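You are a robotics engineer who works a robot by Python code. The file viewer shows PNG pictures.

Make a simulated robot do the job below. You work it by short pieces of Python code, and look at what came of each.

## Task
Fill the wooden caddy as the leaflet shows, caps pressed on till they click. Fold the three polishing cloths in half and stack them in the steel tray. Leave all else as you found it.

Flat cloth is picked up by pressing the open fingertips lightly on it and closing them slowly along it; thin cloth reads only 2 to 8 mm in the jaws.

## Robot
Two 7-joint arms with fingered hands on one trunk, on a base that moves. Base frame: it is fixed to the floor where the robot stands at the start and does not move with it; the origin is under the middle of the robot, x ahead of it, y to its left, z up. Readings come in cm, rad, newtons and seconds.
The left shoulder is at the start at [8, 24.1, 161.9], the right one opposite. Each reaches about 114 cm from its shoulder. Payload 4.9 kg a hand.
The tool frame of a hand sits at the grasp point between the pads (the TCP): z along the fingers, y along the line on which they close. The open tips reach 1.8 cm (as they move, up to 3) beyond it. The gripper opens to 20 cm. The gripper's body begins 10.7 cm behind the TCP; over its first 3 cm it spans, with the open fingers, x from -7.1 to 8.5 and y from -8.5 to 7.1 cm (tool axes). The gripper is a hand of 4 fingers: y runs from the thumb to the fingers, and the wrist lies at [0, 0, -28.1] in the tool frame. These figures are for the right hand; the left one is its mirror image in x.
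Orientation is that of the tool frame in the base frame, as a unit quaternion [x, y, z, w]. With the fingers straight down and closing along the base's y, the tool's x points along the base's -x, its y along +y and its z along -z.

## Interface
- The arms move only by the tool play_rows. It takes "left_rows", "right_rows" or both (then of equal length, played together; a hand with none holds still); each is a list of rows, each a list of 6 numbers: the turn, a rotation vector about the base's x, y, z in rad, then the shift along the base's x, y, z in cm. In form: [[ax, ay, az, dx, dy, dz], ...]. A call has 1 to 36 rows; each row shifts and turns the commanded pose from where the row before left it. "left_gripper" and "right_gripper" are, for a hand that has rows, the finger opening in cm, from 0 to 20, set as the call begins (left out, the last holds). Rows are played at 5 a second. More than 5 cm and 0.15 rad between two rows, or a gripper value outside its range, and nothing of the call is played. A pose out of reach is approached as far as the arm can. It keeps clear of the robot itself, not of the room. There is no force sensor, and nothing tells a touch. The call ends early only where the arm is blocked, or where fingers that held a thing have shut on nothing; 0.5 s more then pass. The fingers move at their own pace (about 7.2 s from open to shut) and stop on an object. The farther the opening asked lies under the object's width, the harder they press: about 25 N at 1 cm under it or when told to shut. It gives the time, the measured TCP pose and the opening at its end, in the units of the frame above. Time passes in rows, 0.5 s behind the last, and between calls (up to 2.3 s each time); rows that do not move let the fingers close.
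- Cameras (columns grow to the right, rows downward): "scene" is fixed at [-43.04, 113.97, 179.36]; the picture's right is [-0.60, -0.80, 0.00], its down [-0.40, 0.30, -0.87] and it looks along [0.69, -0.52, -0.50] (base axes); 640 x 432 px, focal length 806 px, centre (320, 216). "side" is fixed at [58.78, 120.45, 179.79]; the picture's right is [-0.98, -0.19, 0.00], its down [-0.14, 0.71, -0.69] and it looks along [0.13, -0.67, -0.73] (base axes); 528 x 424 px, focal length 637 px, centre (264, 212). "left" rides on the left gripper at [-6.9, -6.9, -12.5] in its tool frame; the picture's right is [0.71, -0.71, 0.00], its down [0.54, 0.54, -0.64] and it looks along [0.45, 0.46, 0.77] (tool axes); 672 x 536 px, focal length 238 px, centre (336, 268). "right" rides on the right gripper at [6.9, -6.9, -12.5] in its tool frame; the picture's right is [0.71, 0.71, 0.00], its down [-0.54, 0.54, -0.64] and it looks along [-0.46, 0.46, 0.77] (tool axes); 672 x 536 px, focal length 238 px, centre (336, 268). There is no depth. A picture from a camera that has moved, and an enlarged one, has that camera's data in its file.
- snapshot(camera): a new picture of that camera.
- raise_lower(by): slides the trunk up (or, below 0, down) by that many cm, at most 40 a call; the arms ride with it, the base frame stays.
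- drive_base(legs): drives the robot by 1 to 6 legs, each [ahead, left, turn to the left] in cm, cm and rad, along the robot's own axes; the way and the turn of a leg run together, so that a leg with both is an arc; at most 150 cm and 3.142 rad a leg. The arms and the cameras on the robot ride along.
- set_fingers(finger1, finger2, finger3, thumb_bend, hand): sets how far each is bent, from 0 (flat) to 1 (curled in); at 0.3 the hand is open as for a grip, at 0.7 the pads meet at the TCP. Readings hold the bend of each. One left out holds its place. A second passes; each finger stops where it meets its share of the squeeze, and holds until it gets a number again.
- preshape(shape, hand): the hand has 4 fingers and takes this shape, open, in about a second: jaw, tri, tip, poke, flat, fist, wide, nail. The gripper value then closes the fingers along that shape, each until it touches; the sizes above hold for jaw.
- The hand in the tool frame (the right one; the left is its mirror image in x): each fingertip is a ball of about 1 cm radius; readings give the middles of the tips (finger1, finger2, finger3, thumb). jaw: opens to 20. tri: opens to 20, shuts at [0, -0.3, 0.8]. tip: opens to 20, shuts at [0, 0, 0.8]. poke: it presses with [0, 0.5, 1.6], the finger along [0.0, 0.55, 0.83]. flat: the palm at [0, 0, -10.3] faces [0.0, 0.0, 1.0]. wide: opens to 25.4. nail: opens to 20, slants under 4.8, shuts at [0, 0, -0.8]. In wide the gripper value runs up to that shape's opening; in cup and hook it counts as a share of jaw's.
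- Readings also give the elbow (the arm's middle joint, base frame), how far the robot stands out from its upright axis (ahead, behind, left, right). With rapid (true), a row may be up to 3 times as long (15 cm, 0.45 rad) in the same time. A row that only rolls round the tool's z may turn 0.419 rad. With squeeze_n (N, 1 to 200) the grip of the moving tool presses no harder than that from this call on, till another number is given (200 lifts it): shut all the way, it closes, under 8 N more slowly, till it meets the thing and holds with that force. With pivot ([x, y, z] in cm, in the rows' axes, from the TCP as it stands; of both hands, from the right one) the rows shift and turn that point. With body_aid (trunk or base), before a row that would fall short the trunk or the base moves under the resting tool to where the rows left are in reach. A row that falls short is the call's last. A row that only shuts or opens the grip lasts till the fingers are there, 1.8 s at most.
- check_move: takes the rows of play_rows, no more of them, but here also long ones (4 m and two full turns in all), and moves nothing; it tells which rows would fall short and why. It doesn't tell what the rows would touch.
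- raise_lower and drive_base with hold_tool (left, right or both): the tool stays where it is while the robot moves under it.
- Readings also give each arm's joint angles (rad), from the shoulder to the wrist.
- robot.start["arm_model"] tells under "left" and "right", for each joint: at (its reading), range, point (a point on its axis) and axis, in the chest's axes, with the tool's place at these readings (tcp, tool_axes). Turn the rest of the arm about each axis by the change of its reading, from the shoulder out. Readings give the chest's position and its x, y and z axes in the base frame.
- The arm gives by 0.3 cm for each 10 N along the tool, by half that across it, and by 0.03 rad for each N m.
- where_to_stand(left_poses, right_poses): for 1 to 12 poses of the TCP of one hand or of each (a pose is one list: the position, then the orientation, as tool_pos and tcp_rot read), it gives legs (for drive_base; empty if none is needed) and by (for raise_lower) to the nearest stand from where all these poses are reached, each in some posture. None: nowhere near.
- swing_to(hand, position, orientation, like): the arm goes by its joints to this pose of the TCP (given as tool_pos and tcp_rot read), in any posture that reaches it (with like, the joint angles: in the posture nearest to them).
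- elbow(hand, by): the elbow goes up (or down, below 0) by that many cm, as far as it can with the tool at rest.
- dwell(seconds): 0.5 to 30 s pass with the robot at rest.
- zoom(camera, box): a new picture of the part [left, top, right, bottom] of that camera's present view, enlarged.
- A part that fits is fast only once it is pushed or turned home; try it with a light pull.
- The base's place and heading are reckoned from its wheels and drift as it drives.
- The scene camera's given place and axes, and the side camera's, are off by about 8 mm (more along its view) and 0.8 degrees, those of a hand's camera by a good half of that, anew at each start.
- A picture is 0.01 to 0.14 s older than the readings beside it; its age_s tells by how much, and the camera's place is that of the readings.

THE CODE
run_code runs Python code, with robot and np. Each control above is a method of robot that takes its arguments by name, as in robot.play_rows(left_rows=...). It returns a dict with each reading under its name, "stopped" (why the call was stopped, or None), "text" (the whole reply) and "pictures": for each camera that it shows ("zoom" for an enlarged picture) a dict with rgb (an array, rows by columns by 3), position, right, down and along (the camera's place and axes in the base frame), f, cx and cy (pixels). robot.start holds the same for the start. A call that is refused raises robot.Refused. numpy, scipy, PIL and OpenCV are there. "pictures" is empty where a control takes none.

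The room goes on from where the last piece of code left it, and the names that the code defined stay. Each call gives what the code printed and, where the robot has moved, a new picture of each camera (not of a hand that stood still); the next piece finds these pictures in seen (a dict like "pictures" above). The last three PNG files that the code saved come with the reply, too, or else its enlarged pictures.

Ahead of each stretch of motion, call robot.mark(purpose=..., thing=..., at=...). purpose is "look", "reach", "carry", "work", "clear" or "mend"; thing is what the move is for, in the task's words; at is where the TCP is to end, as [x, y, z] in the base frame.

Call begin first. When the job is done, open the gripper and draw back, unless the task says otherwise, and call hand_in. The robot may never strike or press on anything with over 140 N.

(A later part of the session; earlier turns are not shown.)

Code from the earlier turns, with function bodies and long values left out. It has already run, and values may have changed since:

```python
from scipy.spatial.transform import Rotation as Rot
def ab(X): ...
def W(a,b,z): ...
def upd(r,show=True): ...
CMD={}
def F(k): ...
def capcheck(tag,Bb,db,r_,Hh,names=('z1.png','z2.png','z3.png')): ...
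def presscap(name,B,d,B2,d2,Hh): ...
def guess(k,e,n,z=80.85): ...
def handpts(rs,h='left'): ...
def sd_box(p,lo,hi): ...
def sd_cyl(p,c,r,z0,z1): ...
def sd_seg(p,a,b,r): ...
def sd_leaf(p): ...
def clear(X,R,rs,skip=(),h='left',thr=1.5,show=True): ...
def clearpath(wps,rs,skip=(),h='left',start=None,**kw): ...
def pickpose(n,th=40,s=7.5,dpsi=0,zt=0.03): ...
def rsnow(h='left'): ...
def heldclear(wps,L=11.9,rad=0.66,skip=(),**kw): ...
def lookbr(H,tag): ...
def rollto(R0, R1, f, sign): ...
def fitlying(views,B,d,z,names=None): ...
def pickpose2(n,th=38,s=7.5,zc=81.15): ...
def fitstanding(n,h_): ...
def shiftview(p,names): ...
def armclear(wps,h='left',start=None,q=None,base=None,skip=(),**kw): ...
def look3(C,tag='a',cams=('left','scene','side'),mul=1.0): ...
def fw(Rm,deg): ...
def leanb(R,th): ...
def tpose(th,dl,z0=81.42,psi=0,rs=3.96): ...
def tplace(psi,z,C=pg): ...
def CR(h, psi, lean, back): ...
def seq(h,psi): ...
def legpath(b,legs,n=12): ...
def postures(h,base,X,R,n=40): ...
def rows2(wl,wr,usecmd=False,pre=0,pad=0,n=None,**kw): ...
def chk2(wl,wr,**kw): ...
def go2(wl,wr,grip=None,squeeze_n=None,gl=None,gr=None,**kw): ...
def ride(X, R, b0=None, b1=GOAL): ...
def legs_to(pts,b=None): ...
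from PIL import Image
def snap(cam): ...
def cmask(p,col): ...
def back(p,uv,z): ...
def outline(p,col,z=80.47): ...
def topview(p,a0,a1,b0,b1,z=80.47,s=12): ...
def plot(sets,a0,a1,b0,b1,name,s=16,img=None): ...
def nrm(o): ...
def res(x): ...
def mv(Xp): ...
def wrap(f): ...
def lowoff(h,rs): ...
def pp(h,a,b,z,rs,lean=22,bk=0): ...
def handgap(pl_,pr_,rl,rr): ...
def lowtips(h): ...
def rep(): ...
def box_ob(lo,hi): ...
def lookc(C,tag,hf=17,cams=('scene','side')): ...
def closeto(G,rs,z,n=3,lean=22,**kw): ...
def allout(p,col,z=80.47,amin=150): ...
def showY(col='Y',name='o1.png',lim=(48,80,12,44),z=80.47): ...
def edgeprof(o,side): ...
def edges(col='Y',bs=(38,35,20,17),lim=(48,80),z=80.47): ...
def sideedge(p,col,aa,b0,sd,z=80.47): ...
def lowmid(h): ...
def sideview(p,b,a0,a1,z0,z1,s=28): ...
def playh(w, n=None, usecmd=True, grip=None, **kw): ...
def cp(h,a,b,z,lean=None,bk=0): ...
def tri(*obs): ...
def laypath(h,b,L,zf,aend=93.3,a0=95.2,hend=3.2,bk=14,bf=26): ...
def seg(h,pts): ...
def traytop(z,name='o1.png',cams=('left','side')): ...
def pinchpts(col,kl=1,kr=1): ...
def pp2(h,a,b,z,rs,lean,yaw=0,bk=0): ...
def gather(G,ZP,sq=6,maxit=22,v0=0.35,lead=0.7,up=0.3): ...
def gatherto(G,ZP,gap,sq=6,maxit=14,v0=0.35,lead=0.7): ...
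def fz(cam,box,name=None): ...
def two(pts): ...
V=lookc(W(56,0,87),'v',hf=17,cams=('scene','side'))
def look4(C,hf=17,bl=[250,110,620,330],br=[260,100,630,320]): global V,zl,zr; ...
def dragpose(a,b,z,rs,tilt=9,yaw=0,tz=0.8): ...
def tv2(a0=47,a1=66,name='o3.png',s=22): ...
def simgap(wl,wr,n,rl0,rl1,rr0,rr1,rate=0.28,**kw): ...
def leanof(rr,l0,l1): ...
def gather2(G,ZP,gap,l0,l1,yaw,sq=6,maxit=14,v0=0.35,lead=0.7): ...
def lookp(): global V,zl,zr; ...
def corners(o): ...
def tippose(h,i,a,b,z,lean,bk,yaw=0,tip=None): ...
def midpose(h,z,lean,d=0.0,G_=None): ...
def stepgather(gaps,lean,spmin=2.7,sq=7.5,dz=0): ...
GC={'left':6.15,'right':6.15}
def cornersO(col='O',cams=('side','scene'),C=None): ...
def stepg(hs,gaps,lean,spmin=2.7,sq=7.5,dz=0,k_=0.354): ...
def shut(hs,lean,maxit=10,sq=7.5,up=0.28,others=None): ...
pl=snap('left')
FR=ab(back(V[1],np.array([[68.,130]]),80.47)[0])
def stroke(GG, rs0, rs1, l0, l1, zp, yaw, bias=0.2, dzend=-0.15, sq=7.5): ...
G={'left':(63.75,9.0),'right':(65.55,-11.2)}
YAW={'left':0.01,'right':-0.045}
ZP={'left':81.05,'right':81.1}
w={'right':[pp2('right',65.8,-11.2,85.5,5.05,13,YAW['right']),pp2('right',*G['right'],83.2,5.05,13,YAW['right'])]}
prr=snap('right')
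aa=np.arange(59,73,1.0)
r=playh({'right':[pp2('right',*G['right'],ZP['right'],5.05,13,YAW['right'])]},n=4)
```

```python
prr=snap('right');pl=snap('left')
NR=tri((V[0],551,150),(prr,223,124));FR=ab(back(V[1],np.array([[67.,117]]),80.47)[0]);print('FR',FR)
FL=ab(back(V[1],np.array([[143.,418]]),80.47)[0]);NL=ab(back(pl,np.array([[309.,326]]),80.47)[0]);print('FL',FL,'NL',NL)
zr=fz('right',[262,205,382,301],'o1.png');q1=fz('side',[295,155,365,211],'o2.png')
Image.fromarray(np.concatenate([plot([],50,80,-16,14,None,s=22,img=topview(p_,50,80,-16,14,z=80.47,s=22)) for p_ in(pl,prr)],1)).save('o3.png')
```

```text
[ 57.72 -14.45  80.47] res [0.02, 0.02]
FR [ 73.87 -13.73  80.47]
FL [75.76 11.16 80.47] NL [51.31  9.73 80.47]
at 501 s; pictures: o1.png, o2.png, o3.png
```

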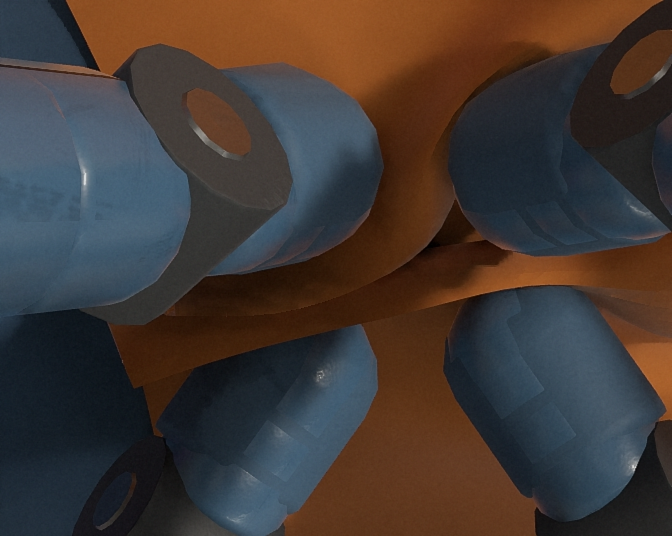

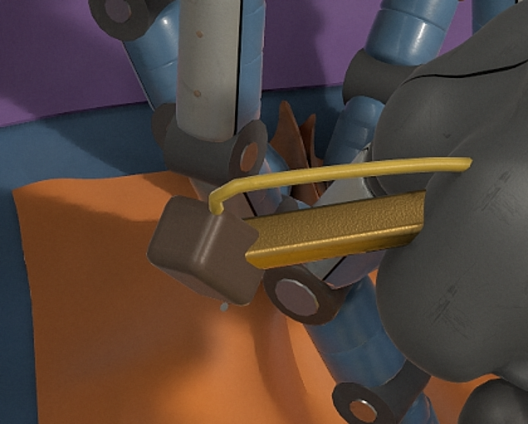

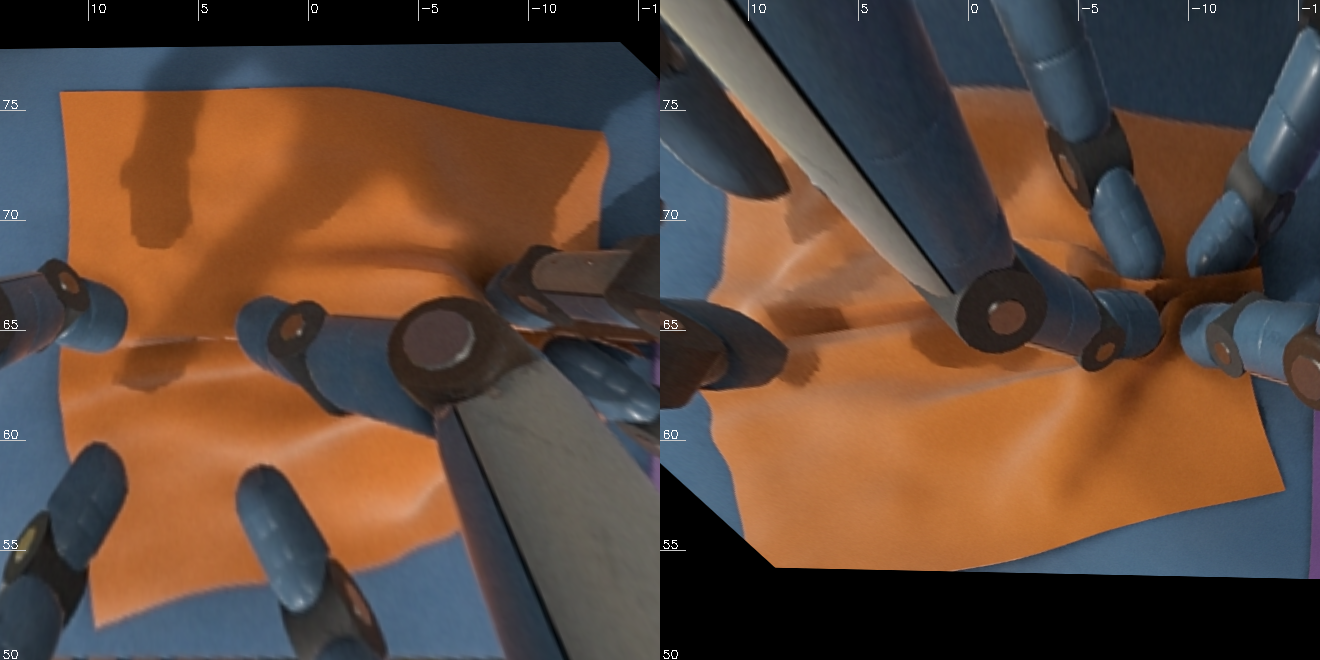

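```python
G['right']=(65.65,-11.15)
robot.mark(purpose='work',thing='orange polishing cloth: pinch the ridge at its right end',at=list(map(float,CMD['right'][0])))
ZP['right']=81.15
shut(['right'],7)
r=playh({'right':[CMD['right']]},n=3,grip=0,squeeze_n=7.5);rep()
zr=fz('right',[262,205,382,301],'o1.png');q1=fz('side',[295,155,365,211],'o2.png');zl=fz('left',[470,130,620,250],'o3.png')
```

```text
502.1 (2.77, [[64.4, -10.97, 81.45], [66.78, -11.05, 81.56]], [[64.64, -8.86, 81.67], [66.46, -8.98, 81.77]], 'e 0.23')
502.7 (2.66, [[64.38, -11.04, 81.42], [66.74, -11.06, 81.46]], [[64.62, -9.07, 81.58], [66.57, -9.15, 81.63]], 'e 0.34')
503.4 (2.51, [[64.37, -11.05, 81.46], [66.74, -11.07, 81.5]], [[64.62, -9.08, 81.62], [66.57, -9.16, 81.67]], 'e 0.33')
503.9 (2.51, [[64.43, -10.93, 81.43], [66.72, -11.07, 81.5]], [[64.6, -9.08, 81.62], [66.55, -9.17, 81.67]], 'e 0.33')
504.5 (2.43, [[64.5, -11.05, 81.45], [66.79, -11.19, 81.53]], [[64.67, -9.2, 81.65], [66.62, -9.29, 81.7]], 'e 0.06')
left gap 6.19 rs [4.01 4.02 4.04 4.03] low [[61.66, 9.3, 84.15], [67.33, 9.26, 84.19]] up [[61.63, 3.64, 85.0], [67.3, 3.61, 84.97]] err [0.08 0.   0.11]
right gap 2.43 rs [1.25 1.29 1.65 1.49] low [[64.5, -11.06, 81.45], [66.79, -11.2, 81.53]] up [[64.67, -9.21, 81.65], [66.62, -9.29, 81.71]] err [-0.01  0.06  0.06]
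at 505 s; pictures: scene, right, side, o1.png, o2.png, o3.png
```

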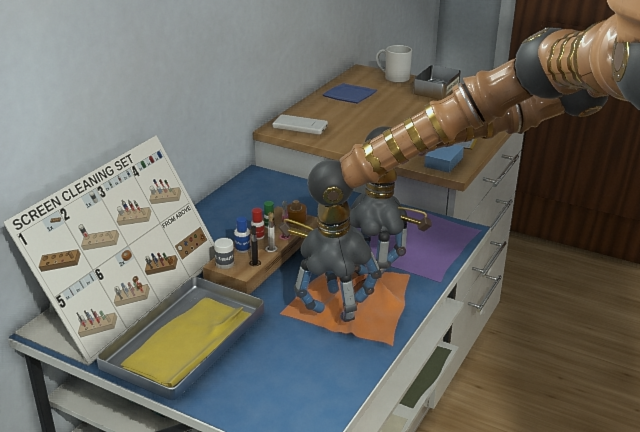

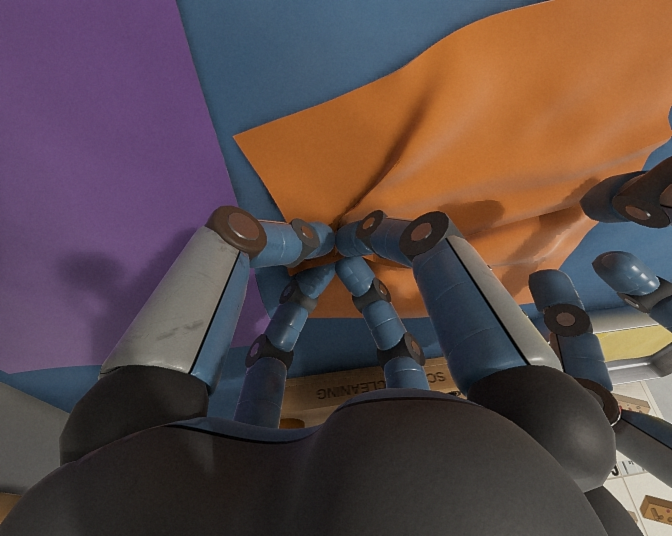

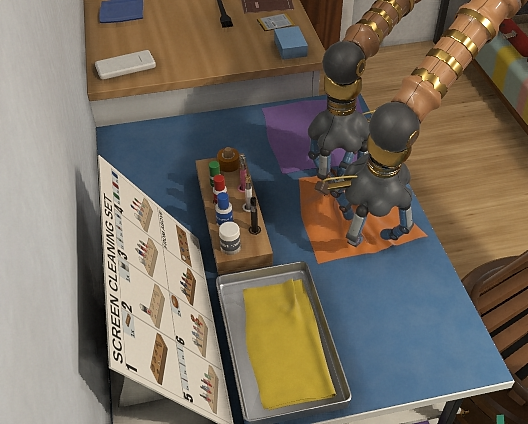

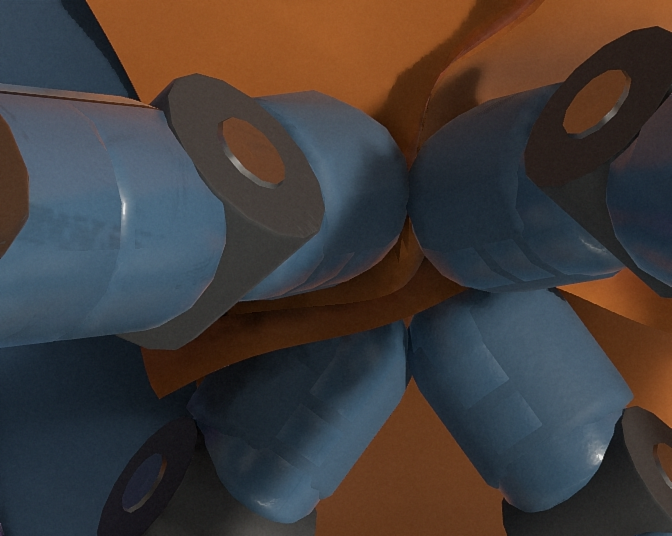

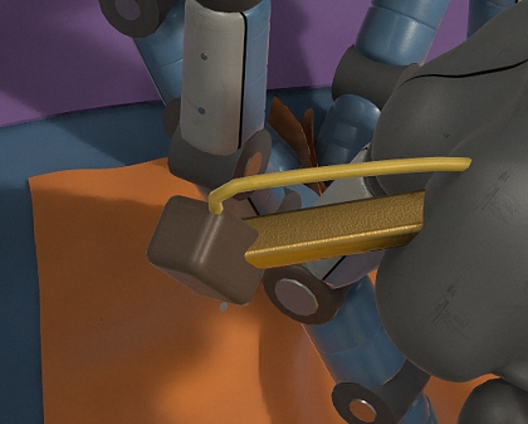

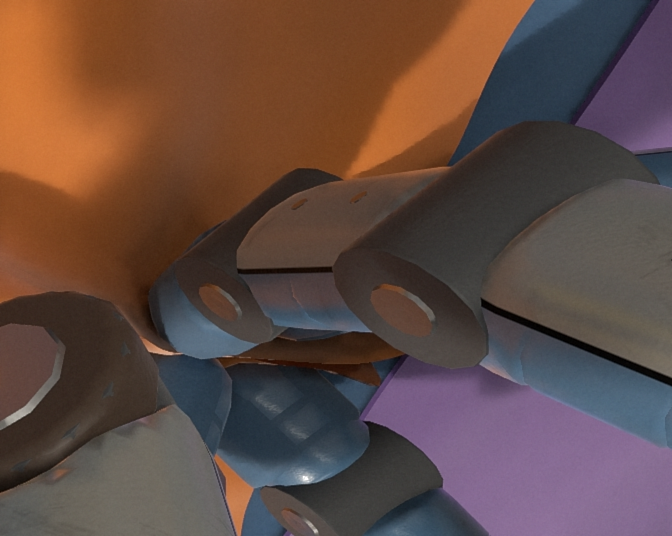

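```python
G2={'right':(65.5,-10.7)}
w={'right':[midpose('right',85.5,10,G_=G2)]};simgap([CMD['left']],w['right'],5,4.07,4.07,1.3,1.3)
robot.mark(purpose='carry',thing='orange polishing cloth: test lift of its right end',at=list(map(float,w['right'][0][0])))
r=playh(w,n=6);print(r['stopped']);rep()
look4(W(65,0,83),hf=18);pl=snap('left');prr=snap('right')
Image.fromarray(np.concatenate([plot([],50,80,-16,14,None,s=22,img=topview(p_,50,80,-16,14,z=80.47,s=22)) for p_ in(pl,prr)],1)).save('o3.png')
```

```text
gaps [6.0, 5.7, 5.4, 5.3, 5.3] {}
STOPPED: stopped in row 6 (right hand): the held thing left the tool; the commanded pose is now the measured one
stopped in row 6 (right hand): the held thing left the tool; the commanded pose is now the measured one
left gap 6.19 rs [4.01 4.02 4.04 4.03] low [[61.68, 9.3, 84.14], [67.35, 9.26, 84.18]] up [[61.64, 3.64, 84.99], [67.32, 3.62, 84.96]] err [0.1  0.01 0.1 ]
right gap 0.42 rs [1.25 1.21 1.5  1.16] low [[64.62, -10.29, 85.03], [66.49, -10.61, 85.16]] up [[64.58, -8.62, 85.29], [66.36, -8.71, 85.35]] err [0. 0. 0.]
at 507 s; pictures: scene, right, side, o1.png, o2.png, o3.png
```

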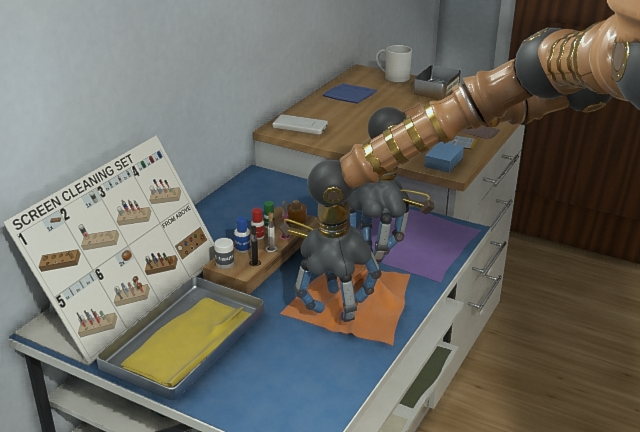

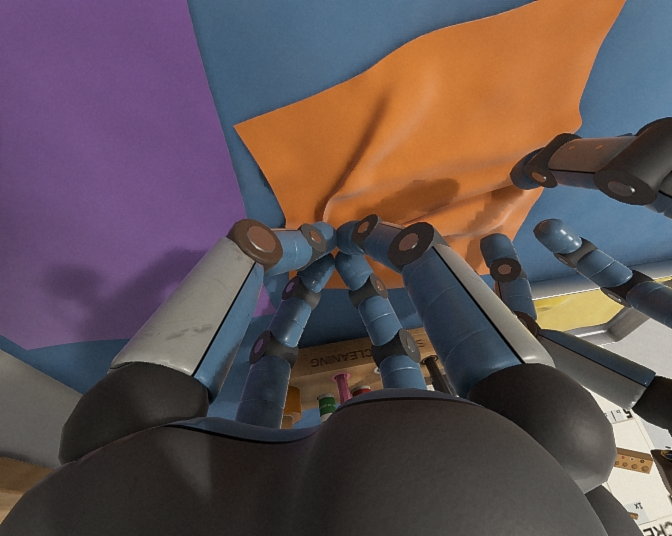

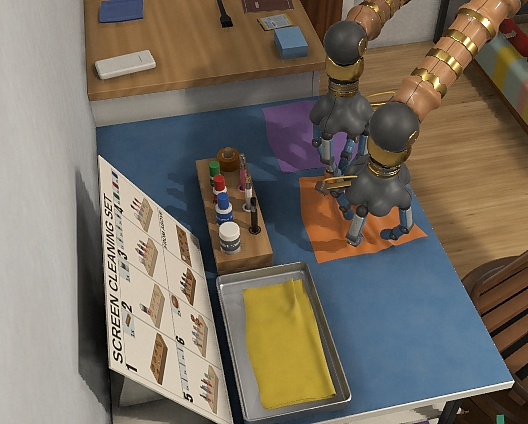

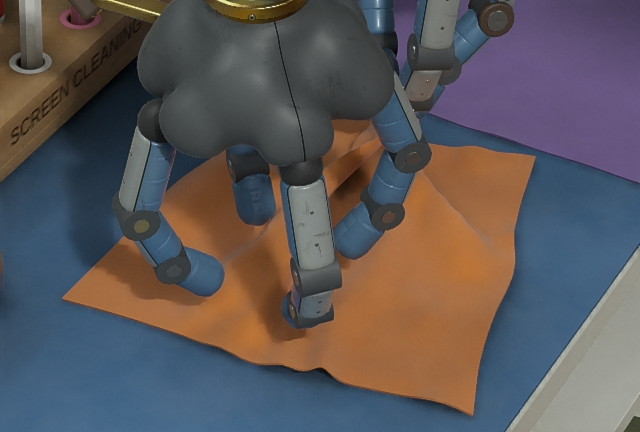

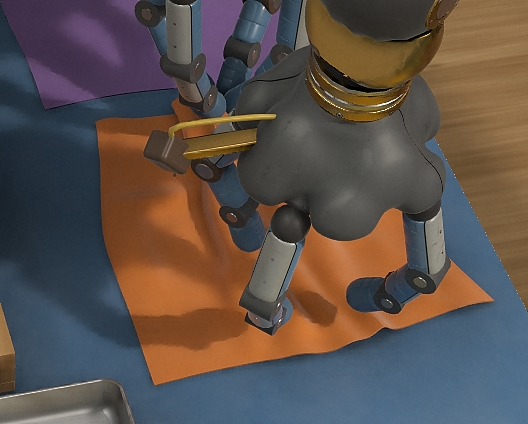

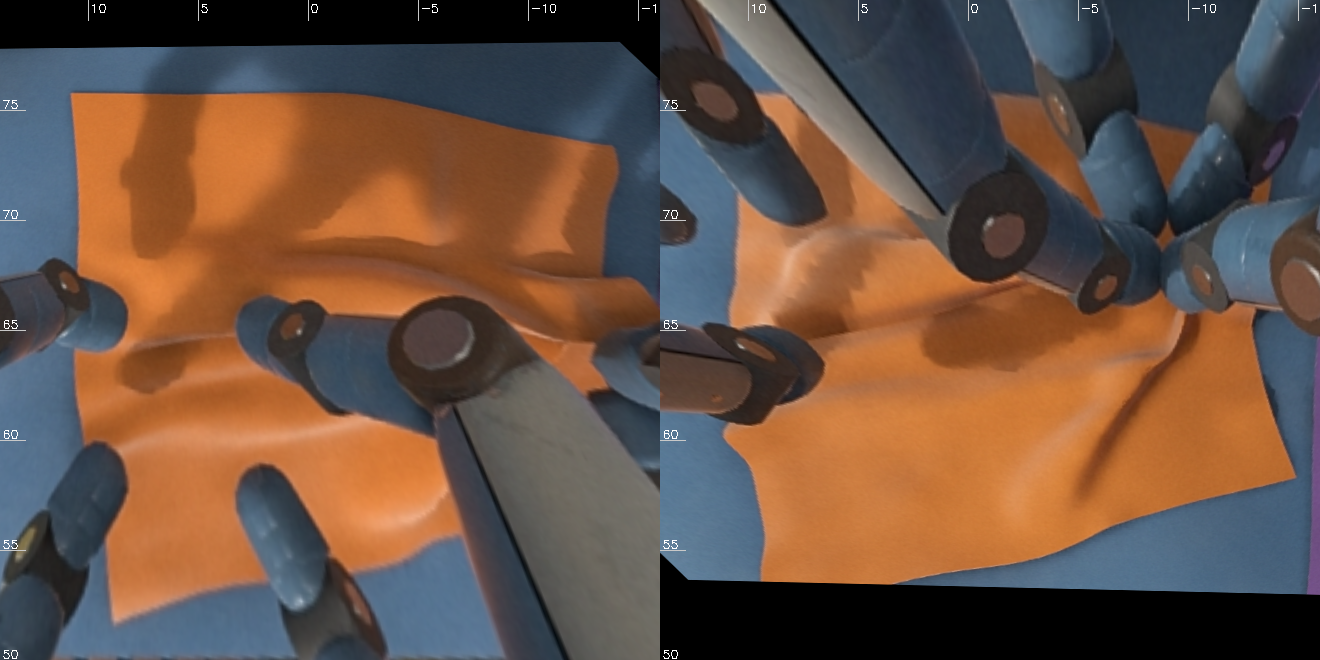

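```python
q1=fz('side',[290,150,378,221],'o1.png');zl=fz('left',[470,110,630,238],'o2.png');q3=fz('scene',[325,235,432,307],'o3.png')
prr=snap('right');NR=tri((V[0],535,156),(prr,234,126));FR=ab(back(V[1],np.array([[96.,121]]),80.47)[0]);print('FR',FR)
FL=tri((V[0],62,298),(V[1],154,384));NL=tri((V[0],473,415),(V[1],495,300))
```

```text
[ 58.28 -14.89  80.53] res [0.01, 0.01]
FR [ 73.25 -14.04  80.47]
[75.74 10.63 80.45] res [0.02, 0.02]
[51.61  8.83 80.5 ] res [0.02, 0.02]
at 507 s; pictures: o1.png, o2.png, o3.png
```

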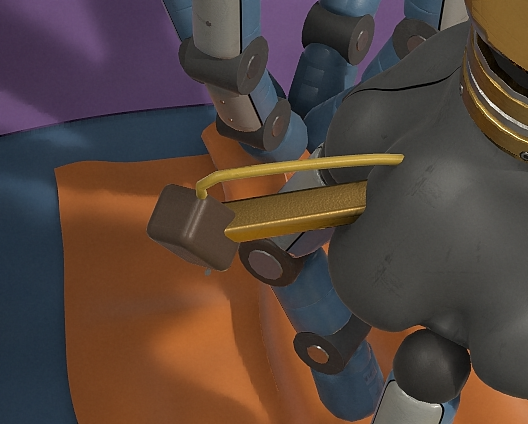

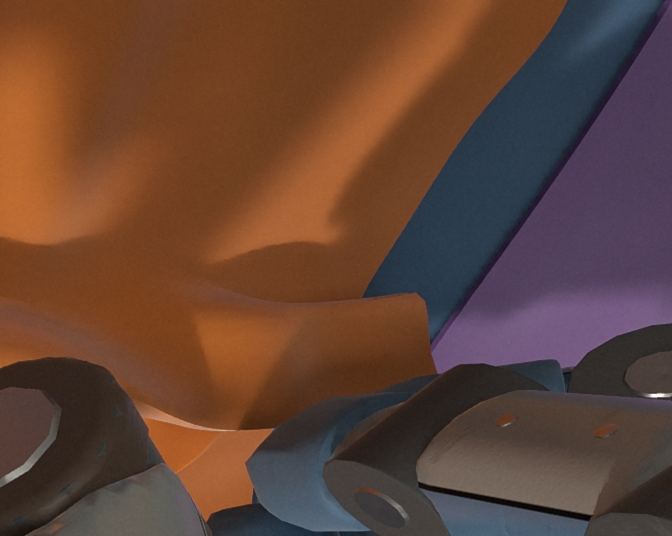

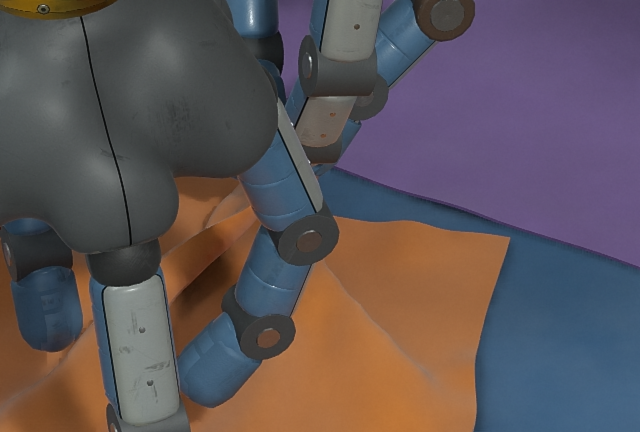

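```python
robot.mark(purpose='mend',thing='orange polishing cloth: open above its right end to grip again',at=list(map(float,pp2('right',65.7,-11.3,85.0,4.3,13)[0])))
r=playh({'right':[pp2('right',65.7,-11.3,85.0,4.3,13)]},n=10,grip=6.6);rep()
zr=fz('right',[235,150,415,294],'o1.png');zl=fz('left',[470,110,630,238],'o2.png');q1=fz('side',[290,150,378,221],'o3.png')
```

```text
left gap 6.19 rs [4.01 4.02 4.04 4.03] low [[61.67, 9.3, 84.14], [67.34, 9.26, 84.18]] up [[61.64, 3.63, 84.99], [67.31, 3.61, 84.96]] err [ 0.09 -0.    0.1 ]
right gap 6.46 rs [4.39 4.18 4.26 4.22] low [[62.69, -11.33, 85.01], [68.64, -11.38, 85.02]] up [[62.57, -5.32, 86.18], [68.57, -5.47, 86.31]] err [-0.04 -0.05 -0.04]
at 509 s; pictures: scene, right, side, o1.png, o2.png, o3.png
```

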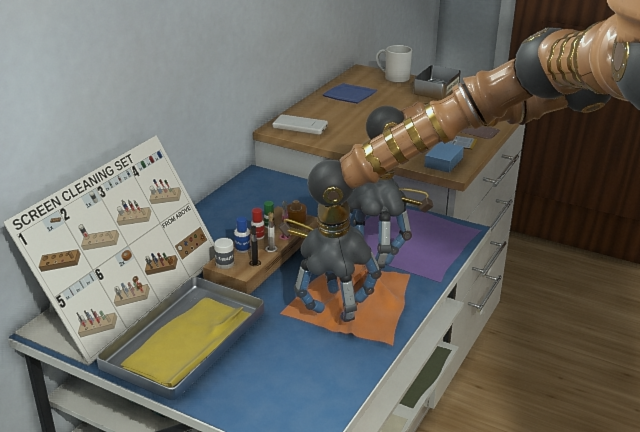

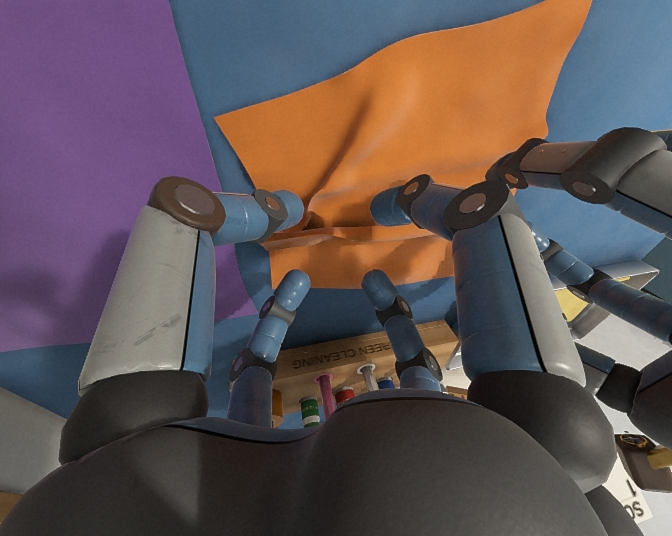

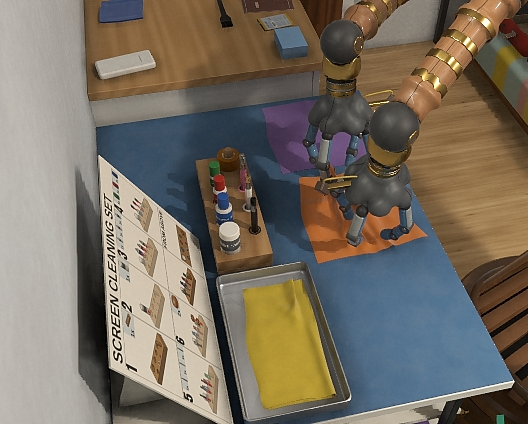

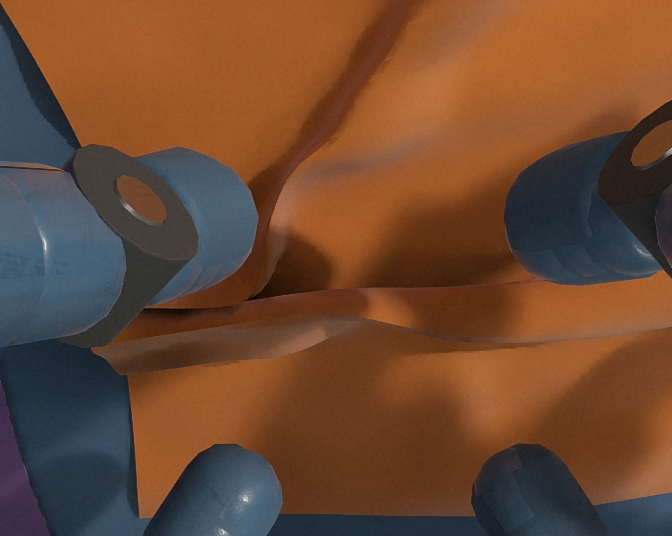

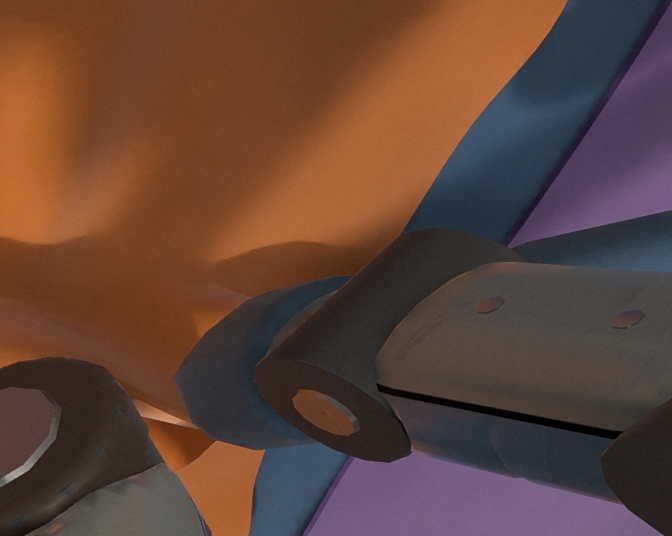

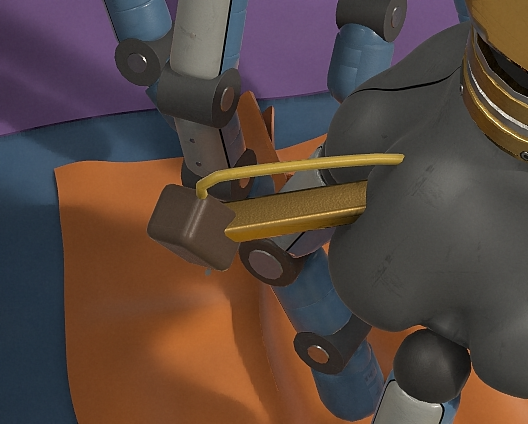

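```python
tri((q1,245,92),(zr,92,349));tri((q1,270,105),(zr,135,310))
tri((zl,420,295),(zr,122,374))
pl=snap('left');prr=snap('right')
Image.fromarray(np.concatenate([plot([],50,80,-16,14,None,s=22,img=topview(p_,50,80,-16,14,z=80.47,s=22)) for p_ in(pl,prr)],1)).save('o3.png')
print(robot.start.keys());print(robot.start.get('text','')[:3000])
```

```text
[ 66.04 -13.74  83.07] res [0.03, 0.03]
[ 65.3  -12.79  83.06] res [0.08, 0.08]
[ 67.79 -13.44  81.52] res [0.01, 0.01]
dict_keys(['stopped', 'text', 'time', 'left_tool_pos', 'left_tcp_rot', 'left_finger_gap', 'left_shape', 'left_bend', 'left_fingertips', 'left_joint angles', 'left_elbow', 'right_tool_pos', 'right_tcp_rot', 'right_finger_gap', 'right_shape', 'right_bend', 'right_fingertips', 'right_joint angles', 'right_elbow', 'trunk travel left (down, up)', 'robot x, y, heading', 'stands out', 'chest position', 'chest axes', 'pictures', 'arm_model'])
time: 0.0
left_tool_pos: [62.31, 36.23, 105.73]
left_tcp_rot: [0.0, 1.0, 0.0, -0.001]
left_finger_gap: 19.99
left_shape: jaw
left_bend: [0.3, 0.3, 0.3, 0.3]
left_fingertips: [[-11.04, 0.01, 0.78], [0.06, 10.92, 0.78], [11.01, 0.03, 0.77], [0.01, -10.99, 0.79]]
left_joint angles: [-0.747, 0.817, 1.55, 1.742, -0.824, -1.702, 0.637]
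left_elbow: [34.8, 4.9, 131.4]
right_tool_pos: [65.21, -18.37, 106.8]
right_tcp_rot: [0.0, 1.0, 0.0, -0.001]
right_finger_gap: 19.99
right_shape: jaw
right_bend: [0.3, 0.3, 0.3, 0.3]
right_fingertips: [[10.92, -0.07, 0.77], [-0.03, 10.91, 0.79], [-10.96, 0.03, 0.78], [0.0, -10.98, 0.77]]
right_joint angles: [0.826, 0.86, -1.527, 1.705, 0.866, -1.688, -0.75]
right_elbow: [34.1, -46.3, 132.9]
trunk travel left (down, up): [-63.7, 20.3]
robot x, y, heading: [-0.29, -0.09, 0.003]
stands out: [77.0, 30.0, 48.0, 56.0]
chest position: [0.73, -0.14, 161.91]
chest axes: [[1.0, -0.0001, -0.0045], [0.0001, 1.0, 0.0009], [0.0045, -0.0009, 1.0]]
at 509 s; pictures: o3.png
```

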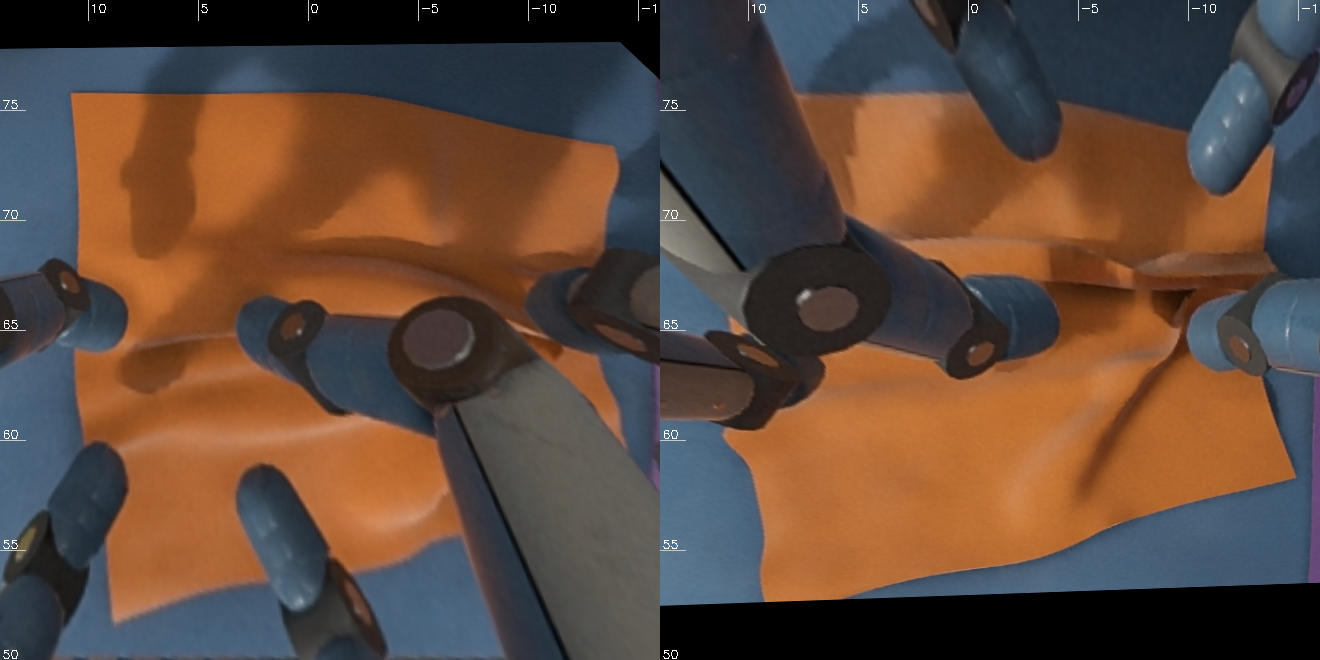

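```python
ps=fz('side',[335,225,423,296]);pc=fz('scene',[290,290,397,362]);aa=np.arange(58,72,1.0)
print(aa);print(sideedge(pl,'O',aa,10.3,1).round(2));print(sideedge(ps,'O',aa,10.3,1).round(2));print(sideedge(pc,'O',aa,10.3,1).round(2))
G['left']=(64.8,8.4);YAW['left']=0.035;ZP['left']=81.05
w={'left':[pp2('left',*G['left'],83.0,6.05,13,YAW['left'])]};simgap(w['left'],[CMD['right']],8,4.07,6.05,4.3,4.3)
robot.mark(purpose='work',thing='orange polishing cloth: gather the ridge at its left end',at=list(map(float,pp('left',*G['left'],81.3,4.2,13)[0])))
r=playh(w,n=7,grip=10.1);rep()
r=playh({'left':[pp2('left',*G['left'],ZP['left'],6.05,13,YAW['left'])]},n=4);rep()
```

```text
[58. 59. 60. 61. 62. 63. 64. 65. 66. 67. 68. 69. 70. 71.]
[  nan   nan 10.22 10.36 10.54 10.61 10.62   nan   nan 11.08 10.48 10.45 10.42 10.45]
[ 9.65  9.73  9.55 10.02 10.12 10.45 10.62 10.48 10.36 10.41 10.38 10.37 10.4  10.42]
[ 9.72  9.73  9.26  9.86  9.98 10.39 10.66 10.49 10.35 10.45 10.41 10.41 10.45 10.46]
gaps [3.3, 3.0, 2.6, 2.3, 1.9, 1.6, 1.3, 1.2] {}
left gap 10.11 rs [6.   6.01 5.99 6.04] low [[60.65, 8.3, 83.2], [69.11, 8.55, 83.15]] up [[60.88, 0.02, 84.96], [69.41, 0.24, 85.05]] err [0.07 0.02 0.12]
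right gap 6.46 rs [4.39 4.18 4.26 4.22] low [[62.69, -11.33, 85.02], [68.64, -11.38, 85.03]] up [[62.57, -5.32, 86.19], [68.57, -5.47, 86.32]] err [-0.04 -0.05 -0.03]
left gap 10.11 rs [6.06 5.97 5.99 6.04] low [[60.66, 8.3, 81.44], [69.18, 8.7, 81.47]] up [[60.93, 0.09, 83.18], [69.46, 0.33, 83.26]] err [0.11 0.1  0.3 ]
right gap 6.46 rs [4.39 4.18 4.26 4.22] low [[62.68, -11.34, 85.05], [68.62, -11.38, 85.07]] up [[62.54, -5.32, 86.21], [68.54, -5.47, 86.36]] err [-0.06 -0.06 -0.  ]
at 512 s; pictures: scene, left, side, 1445_zoom.png, 1446_zoom.png
```

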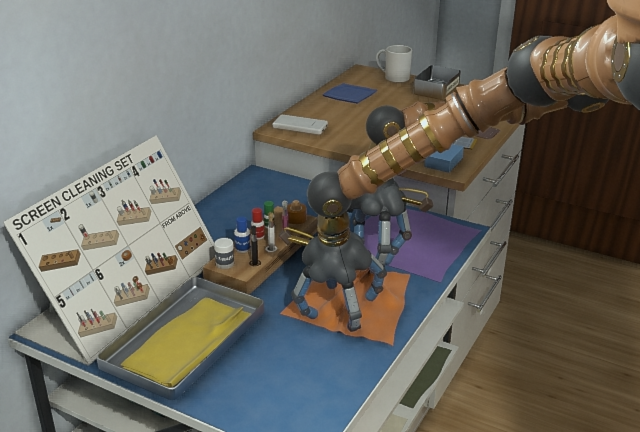

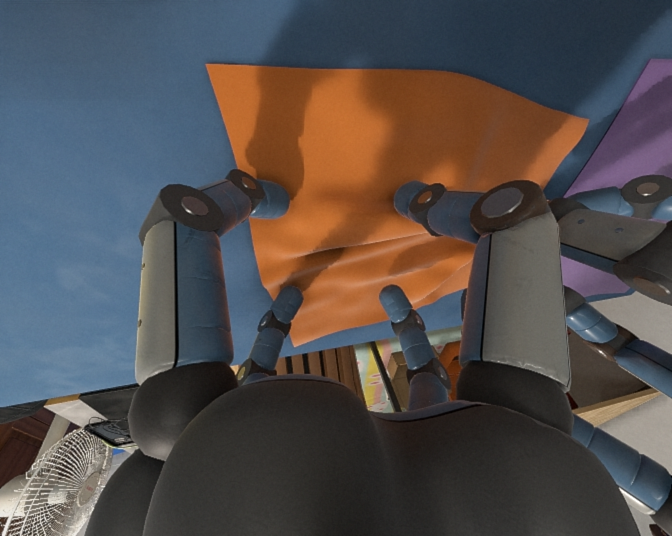

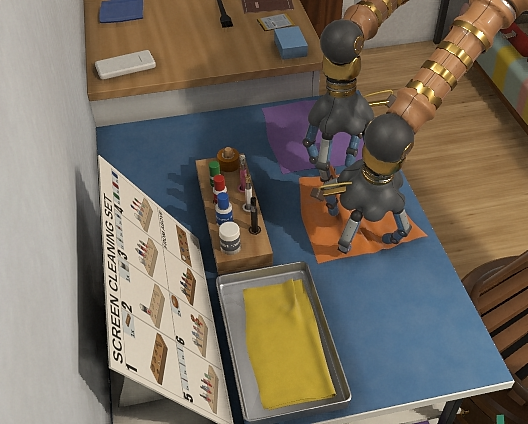

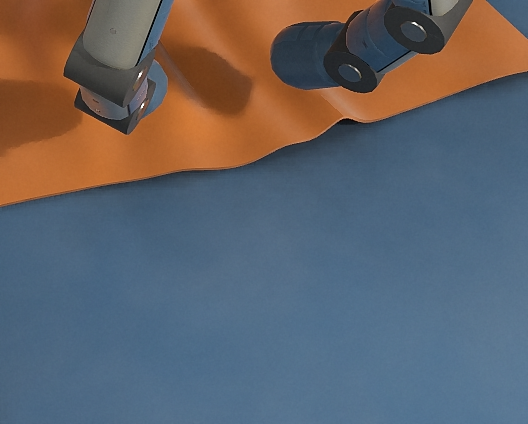

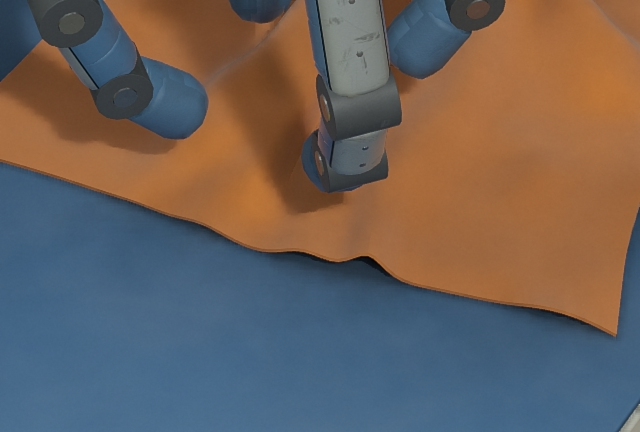

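```python
stroke({'left':G['left']},{'left':6.05},4.2,13,13,ZP,YAW,bias=0.2,dzend=-0.05)
q1=fz('side',[335,225,423,296],'o1.png');q3=fz('scene',[290,290,397,362],'o2.png');zl=fz('left',[245,170,425,314],'o3.png')
```

```text
None
left gap 6.38 rs [3.89 3.93 4.11 4.2 ] low [[62.21, 8.27, 81.46], [67.7, 8.37, 81.44]] up [[62.23, 2.62, 82.51], [68.09, 2.77, 82.58]] err [ 0.13 -0.14  0.26]
right gap 6.46 rs [4.39 4.18 4.26 4.22] low [[62.68, -11.36, 85.03], [68.63, -11.41, 85.04]] up [[62.56, -5.34, 86.2], [68.56, -5.5, 86.33]] err [-0.05 -0.08 -0.02]
at 514 s; pictures: scene, left, side, o1.png, o2.png, o3.png
```

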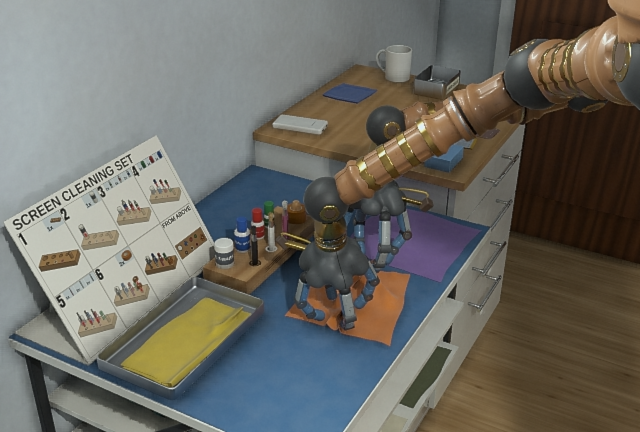

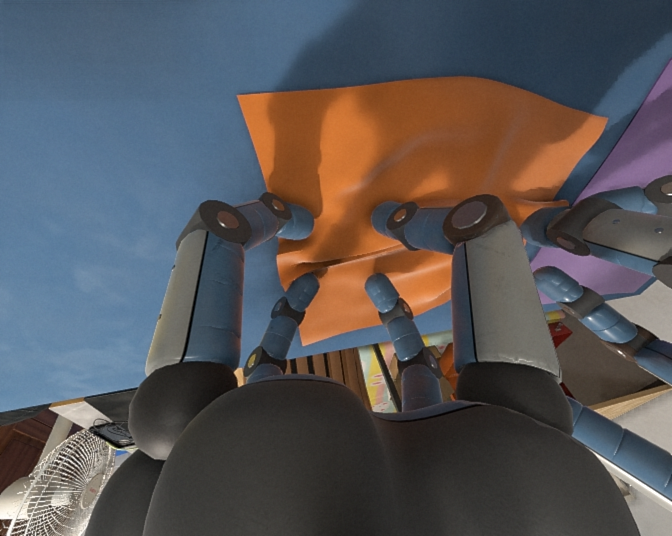

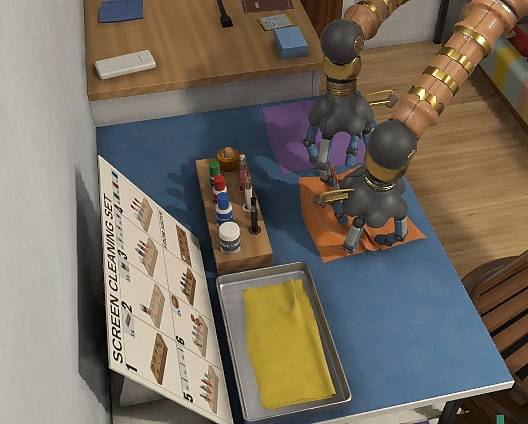

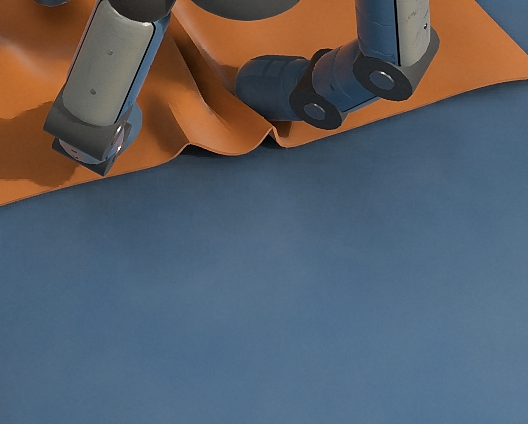

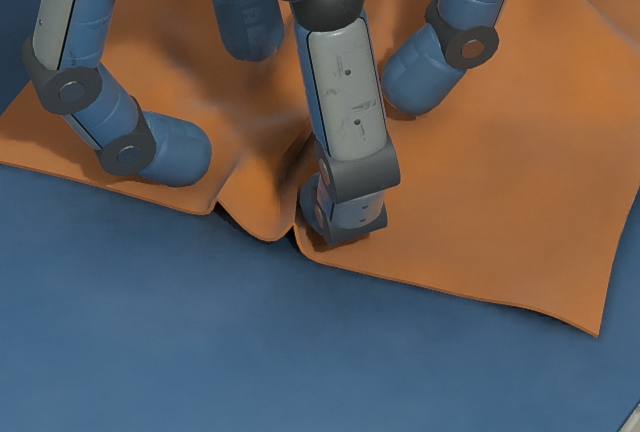

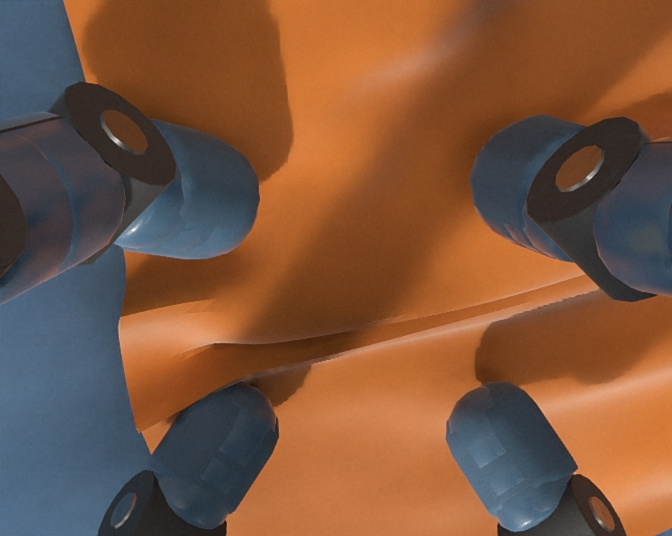

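```python
pl=snap('left')
print('near peak');tri((q1,272,130),(q3,294,225),(zl,140,432))
print('far peak');tri((q1,189,143),(q3,217,201),(zl,120,320))
print('valley');tri((q1,232,155),(q3,272,241))
print('near foot');tri((q1,288,148),(q3,318,263))
print('far foot');tri((q1,170,160),(q3,205,214))
print('NL',ab(back(q3,np.array([[598.,337]]),80.47)[0]),'FL',ab(back(pl,np.array([[236.,95]]),80.47)[0]))
prr=snap('right')
Image.fromarray(np.concatenate([plot([],50,80,-16,14,None,s=22,img=topview(p_,50,80,-16,14,z=80.47,s=22)) for p_ in(pl,prr)],1)).save('o3.png')
```

```text
near peak
[62.58 10.17 81.59] res [0.05, 0.03, 0.03]
far peak
[65.46 10.15 81.53] res [0.09, 0.06, 0.06]
valley
[63.68  9.65 80.06] res [0.09, 0.09]
near foot
[61.79  9.93 80.14] res [0.02, 0.02]
far foot
[66.01  9.86 80.52] res [0.0, 0.0]
NL [52.07  9.24 80.47] FL [74.62 10.9  80.47]
at 514 s; pictures: o3.png
```

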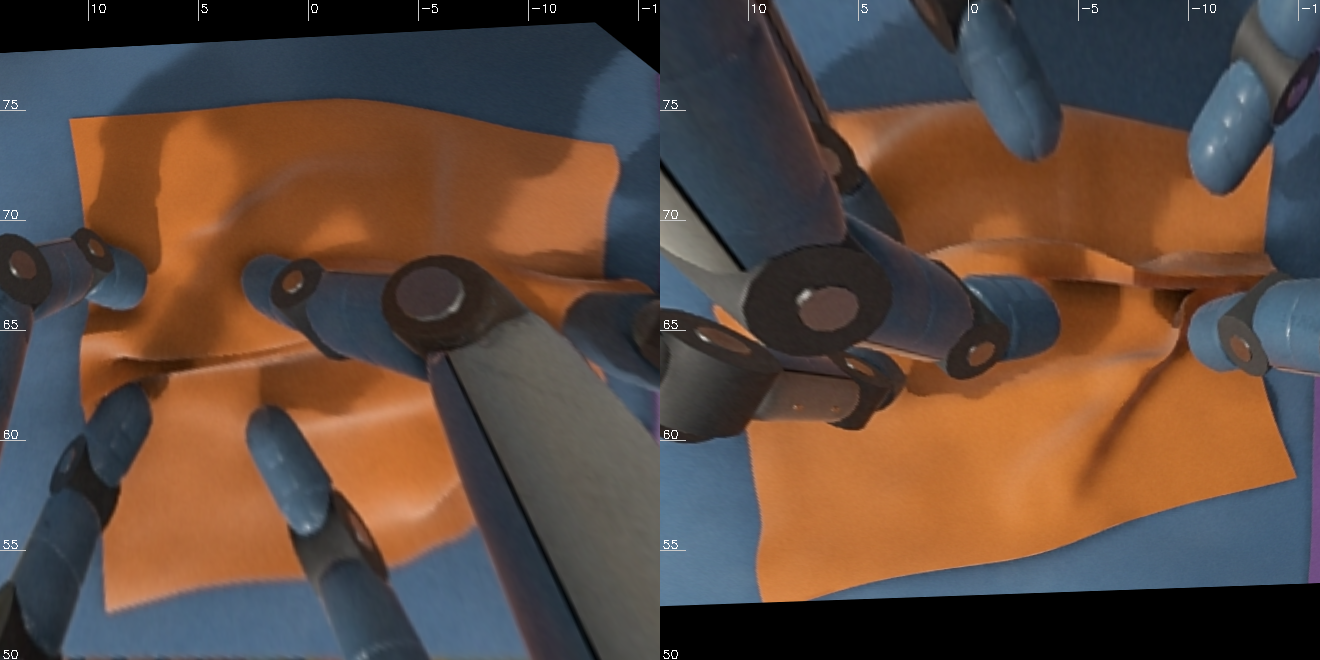

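```python
def stroke(GG,rs0,rs1,l0,l1,zp,yaw,bias=0.2,dzend=-0.15,sq=7.5,G1=None):
    n=int(np.ceil(max(rs0[h]-rs1 for h in GG)/0.278));a={}
    for h in GG:
        X,R=CMD[h];rows=[];sg=1 if h=='left' else -1;g0=np.array(GG[h],float);g1=g0 if G1 is None else np.array(G1[h],float)
        for k in range(n):
            rs=max(rs0[h]-0.278*(k+1.6),rs1);f=(rs0[h]-rs)/(rs0[h]-rs1);g=g0+(g1-g0)*f
            X2,R2=pp2(h,g[0],g[1]+sg*bias*min(1,2*f),zp[h]+dzend*f,rs,l0+(l1-l0)*f,yaw[h])
            rows.append(list(map(float,np.concatenate([Rot.from_matrix(R2@R.T).as_rotvec(),X2-X]))));X,R=X2,R2
        a[h+'_rows']=rows;a[h+'_gripper']=2*rs1-2;CMD[h]=(X,R);GC[h]=2*rs1-2
    r=upd(robot.play_rows(**a,squeeze_n=sq));print(r['stopped']);rep()
aa=np.arange(56,63,1.0);print(aa,sideedge(q1,'O',aa,9.8,1).round(2),sideedge(q3,'O',aa,9.8,1).round(2))
G['left']=(62.75,8.1);YAW['left']=0.06
robot.mark(purpose='work',thing='orange polishing cloth: raise the ridge at its left end',at=list(map(float,pp('left',61.5,8.0,81.3,2.7,13)[0])))
r=playh({'left':[pp2('left',64.9,8.4,83.3,4.2,13,0.04),pp2('left',*G['left'],83.6,4.75,13,YAW['left'])]},n=6,grip=7.5,blend=0.8);rep()
zl=fz('left',[235,160,435,320],'o3.png');pl=snap('left')
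Image.fromarray(plot([],50,76,-2,13,None,s=30,img=topview(pl,50,76,-2,13,z=80.5,s=30))).save('o2.png');q3=fz('scene',[290,290,397,362],'o1.png')
```

```text
[56. 57. 58. 59. 60. 61. 62.] [ 9.32  9.5   9.64  9.8   9.81 10.1  10.16] [ 9.37  9.57  9.71  9.85 10.02 10.16 10.19]
left gap 7.52 rs [4.85 4.8  4.67 4.77] low [[59.47, 7.85, 83.6], [66.27, 8.27, 83.74]] up [[59.95, 1.31, 85.22], [66.56, 1.64, 85.24]] err [ 0.07 -0.09  0.13]
right gap 6.46 rs [4.39 4.18 4.26 4.22] low [[62.67, -11.28, 85.06], [68.62, -11.33, 85.07]] up [[62.55, -5.26, 86.23], [68.55, -5.42, 86.36]] err [-0.06 -0.    0.01]
at 515 s; pictures: scene, left, side, o3.png, o2.png, o1.png
```

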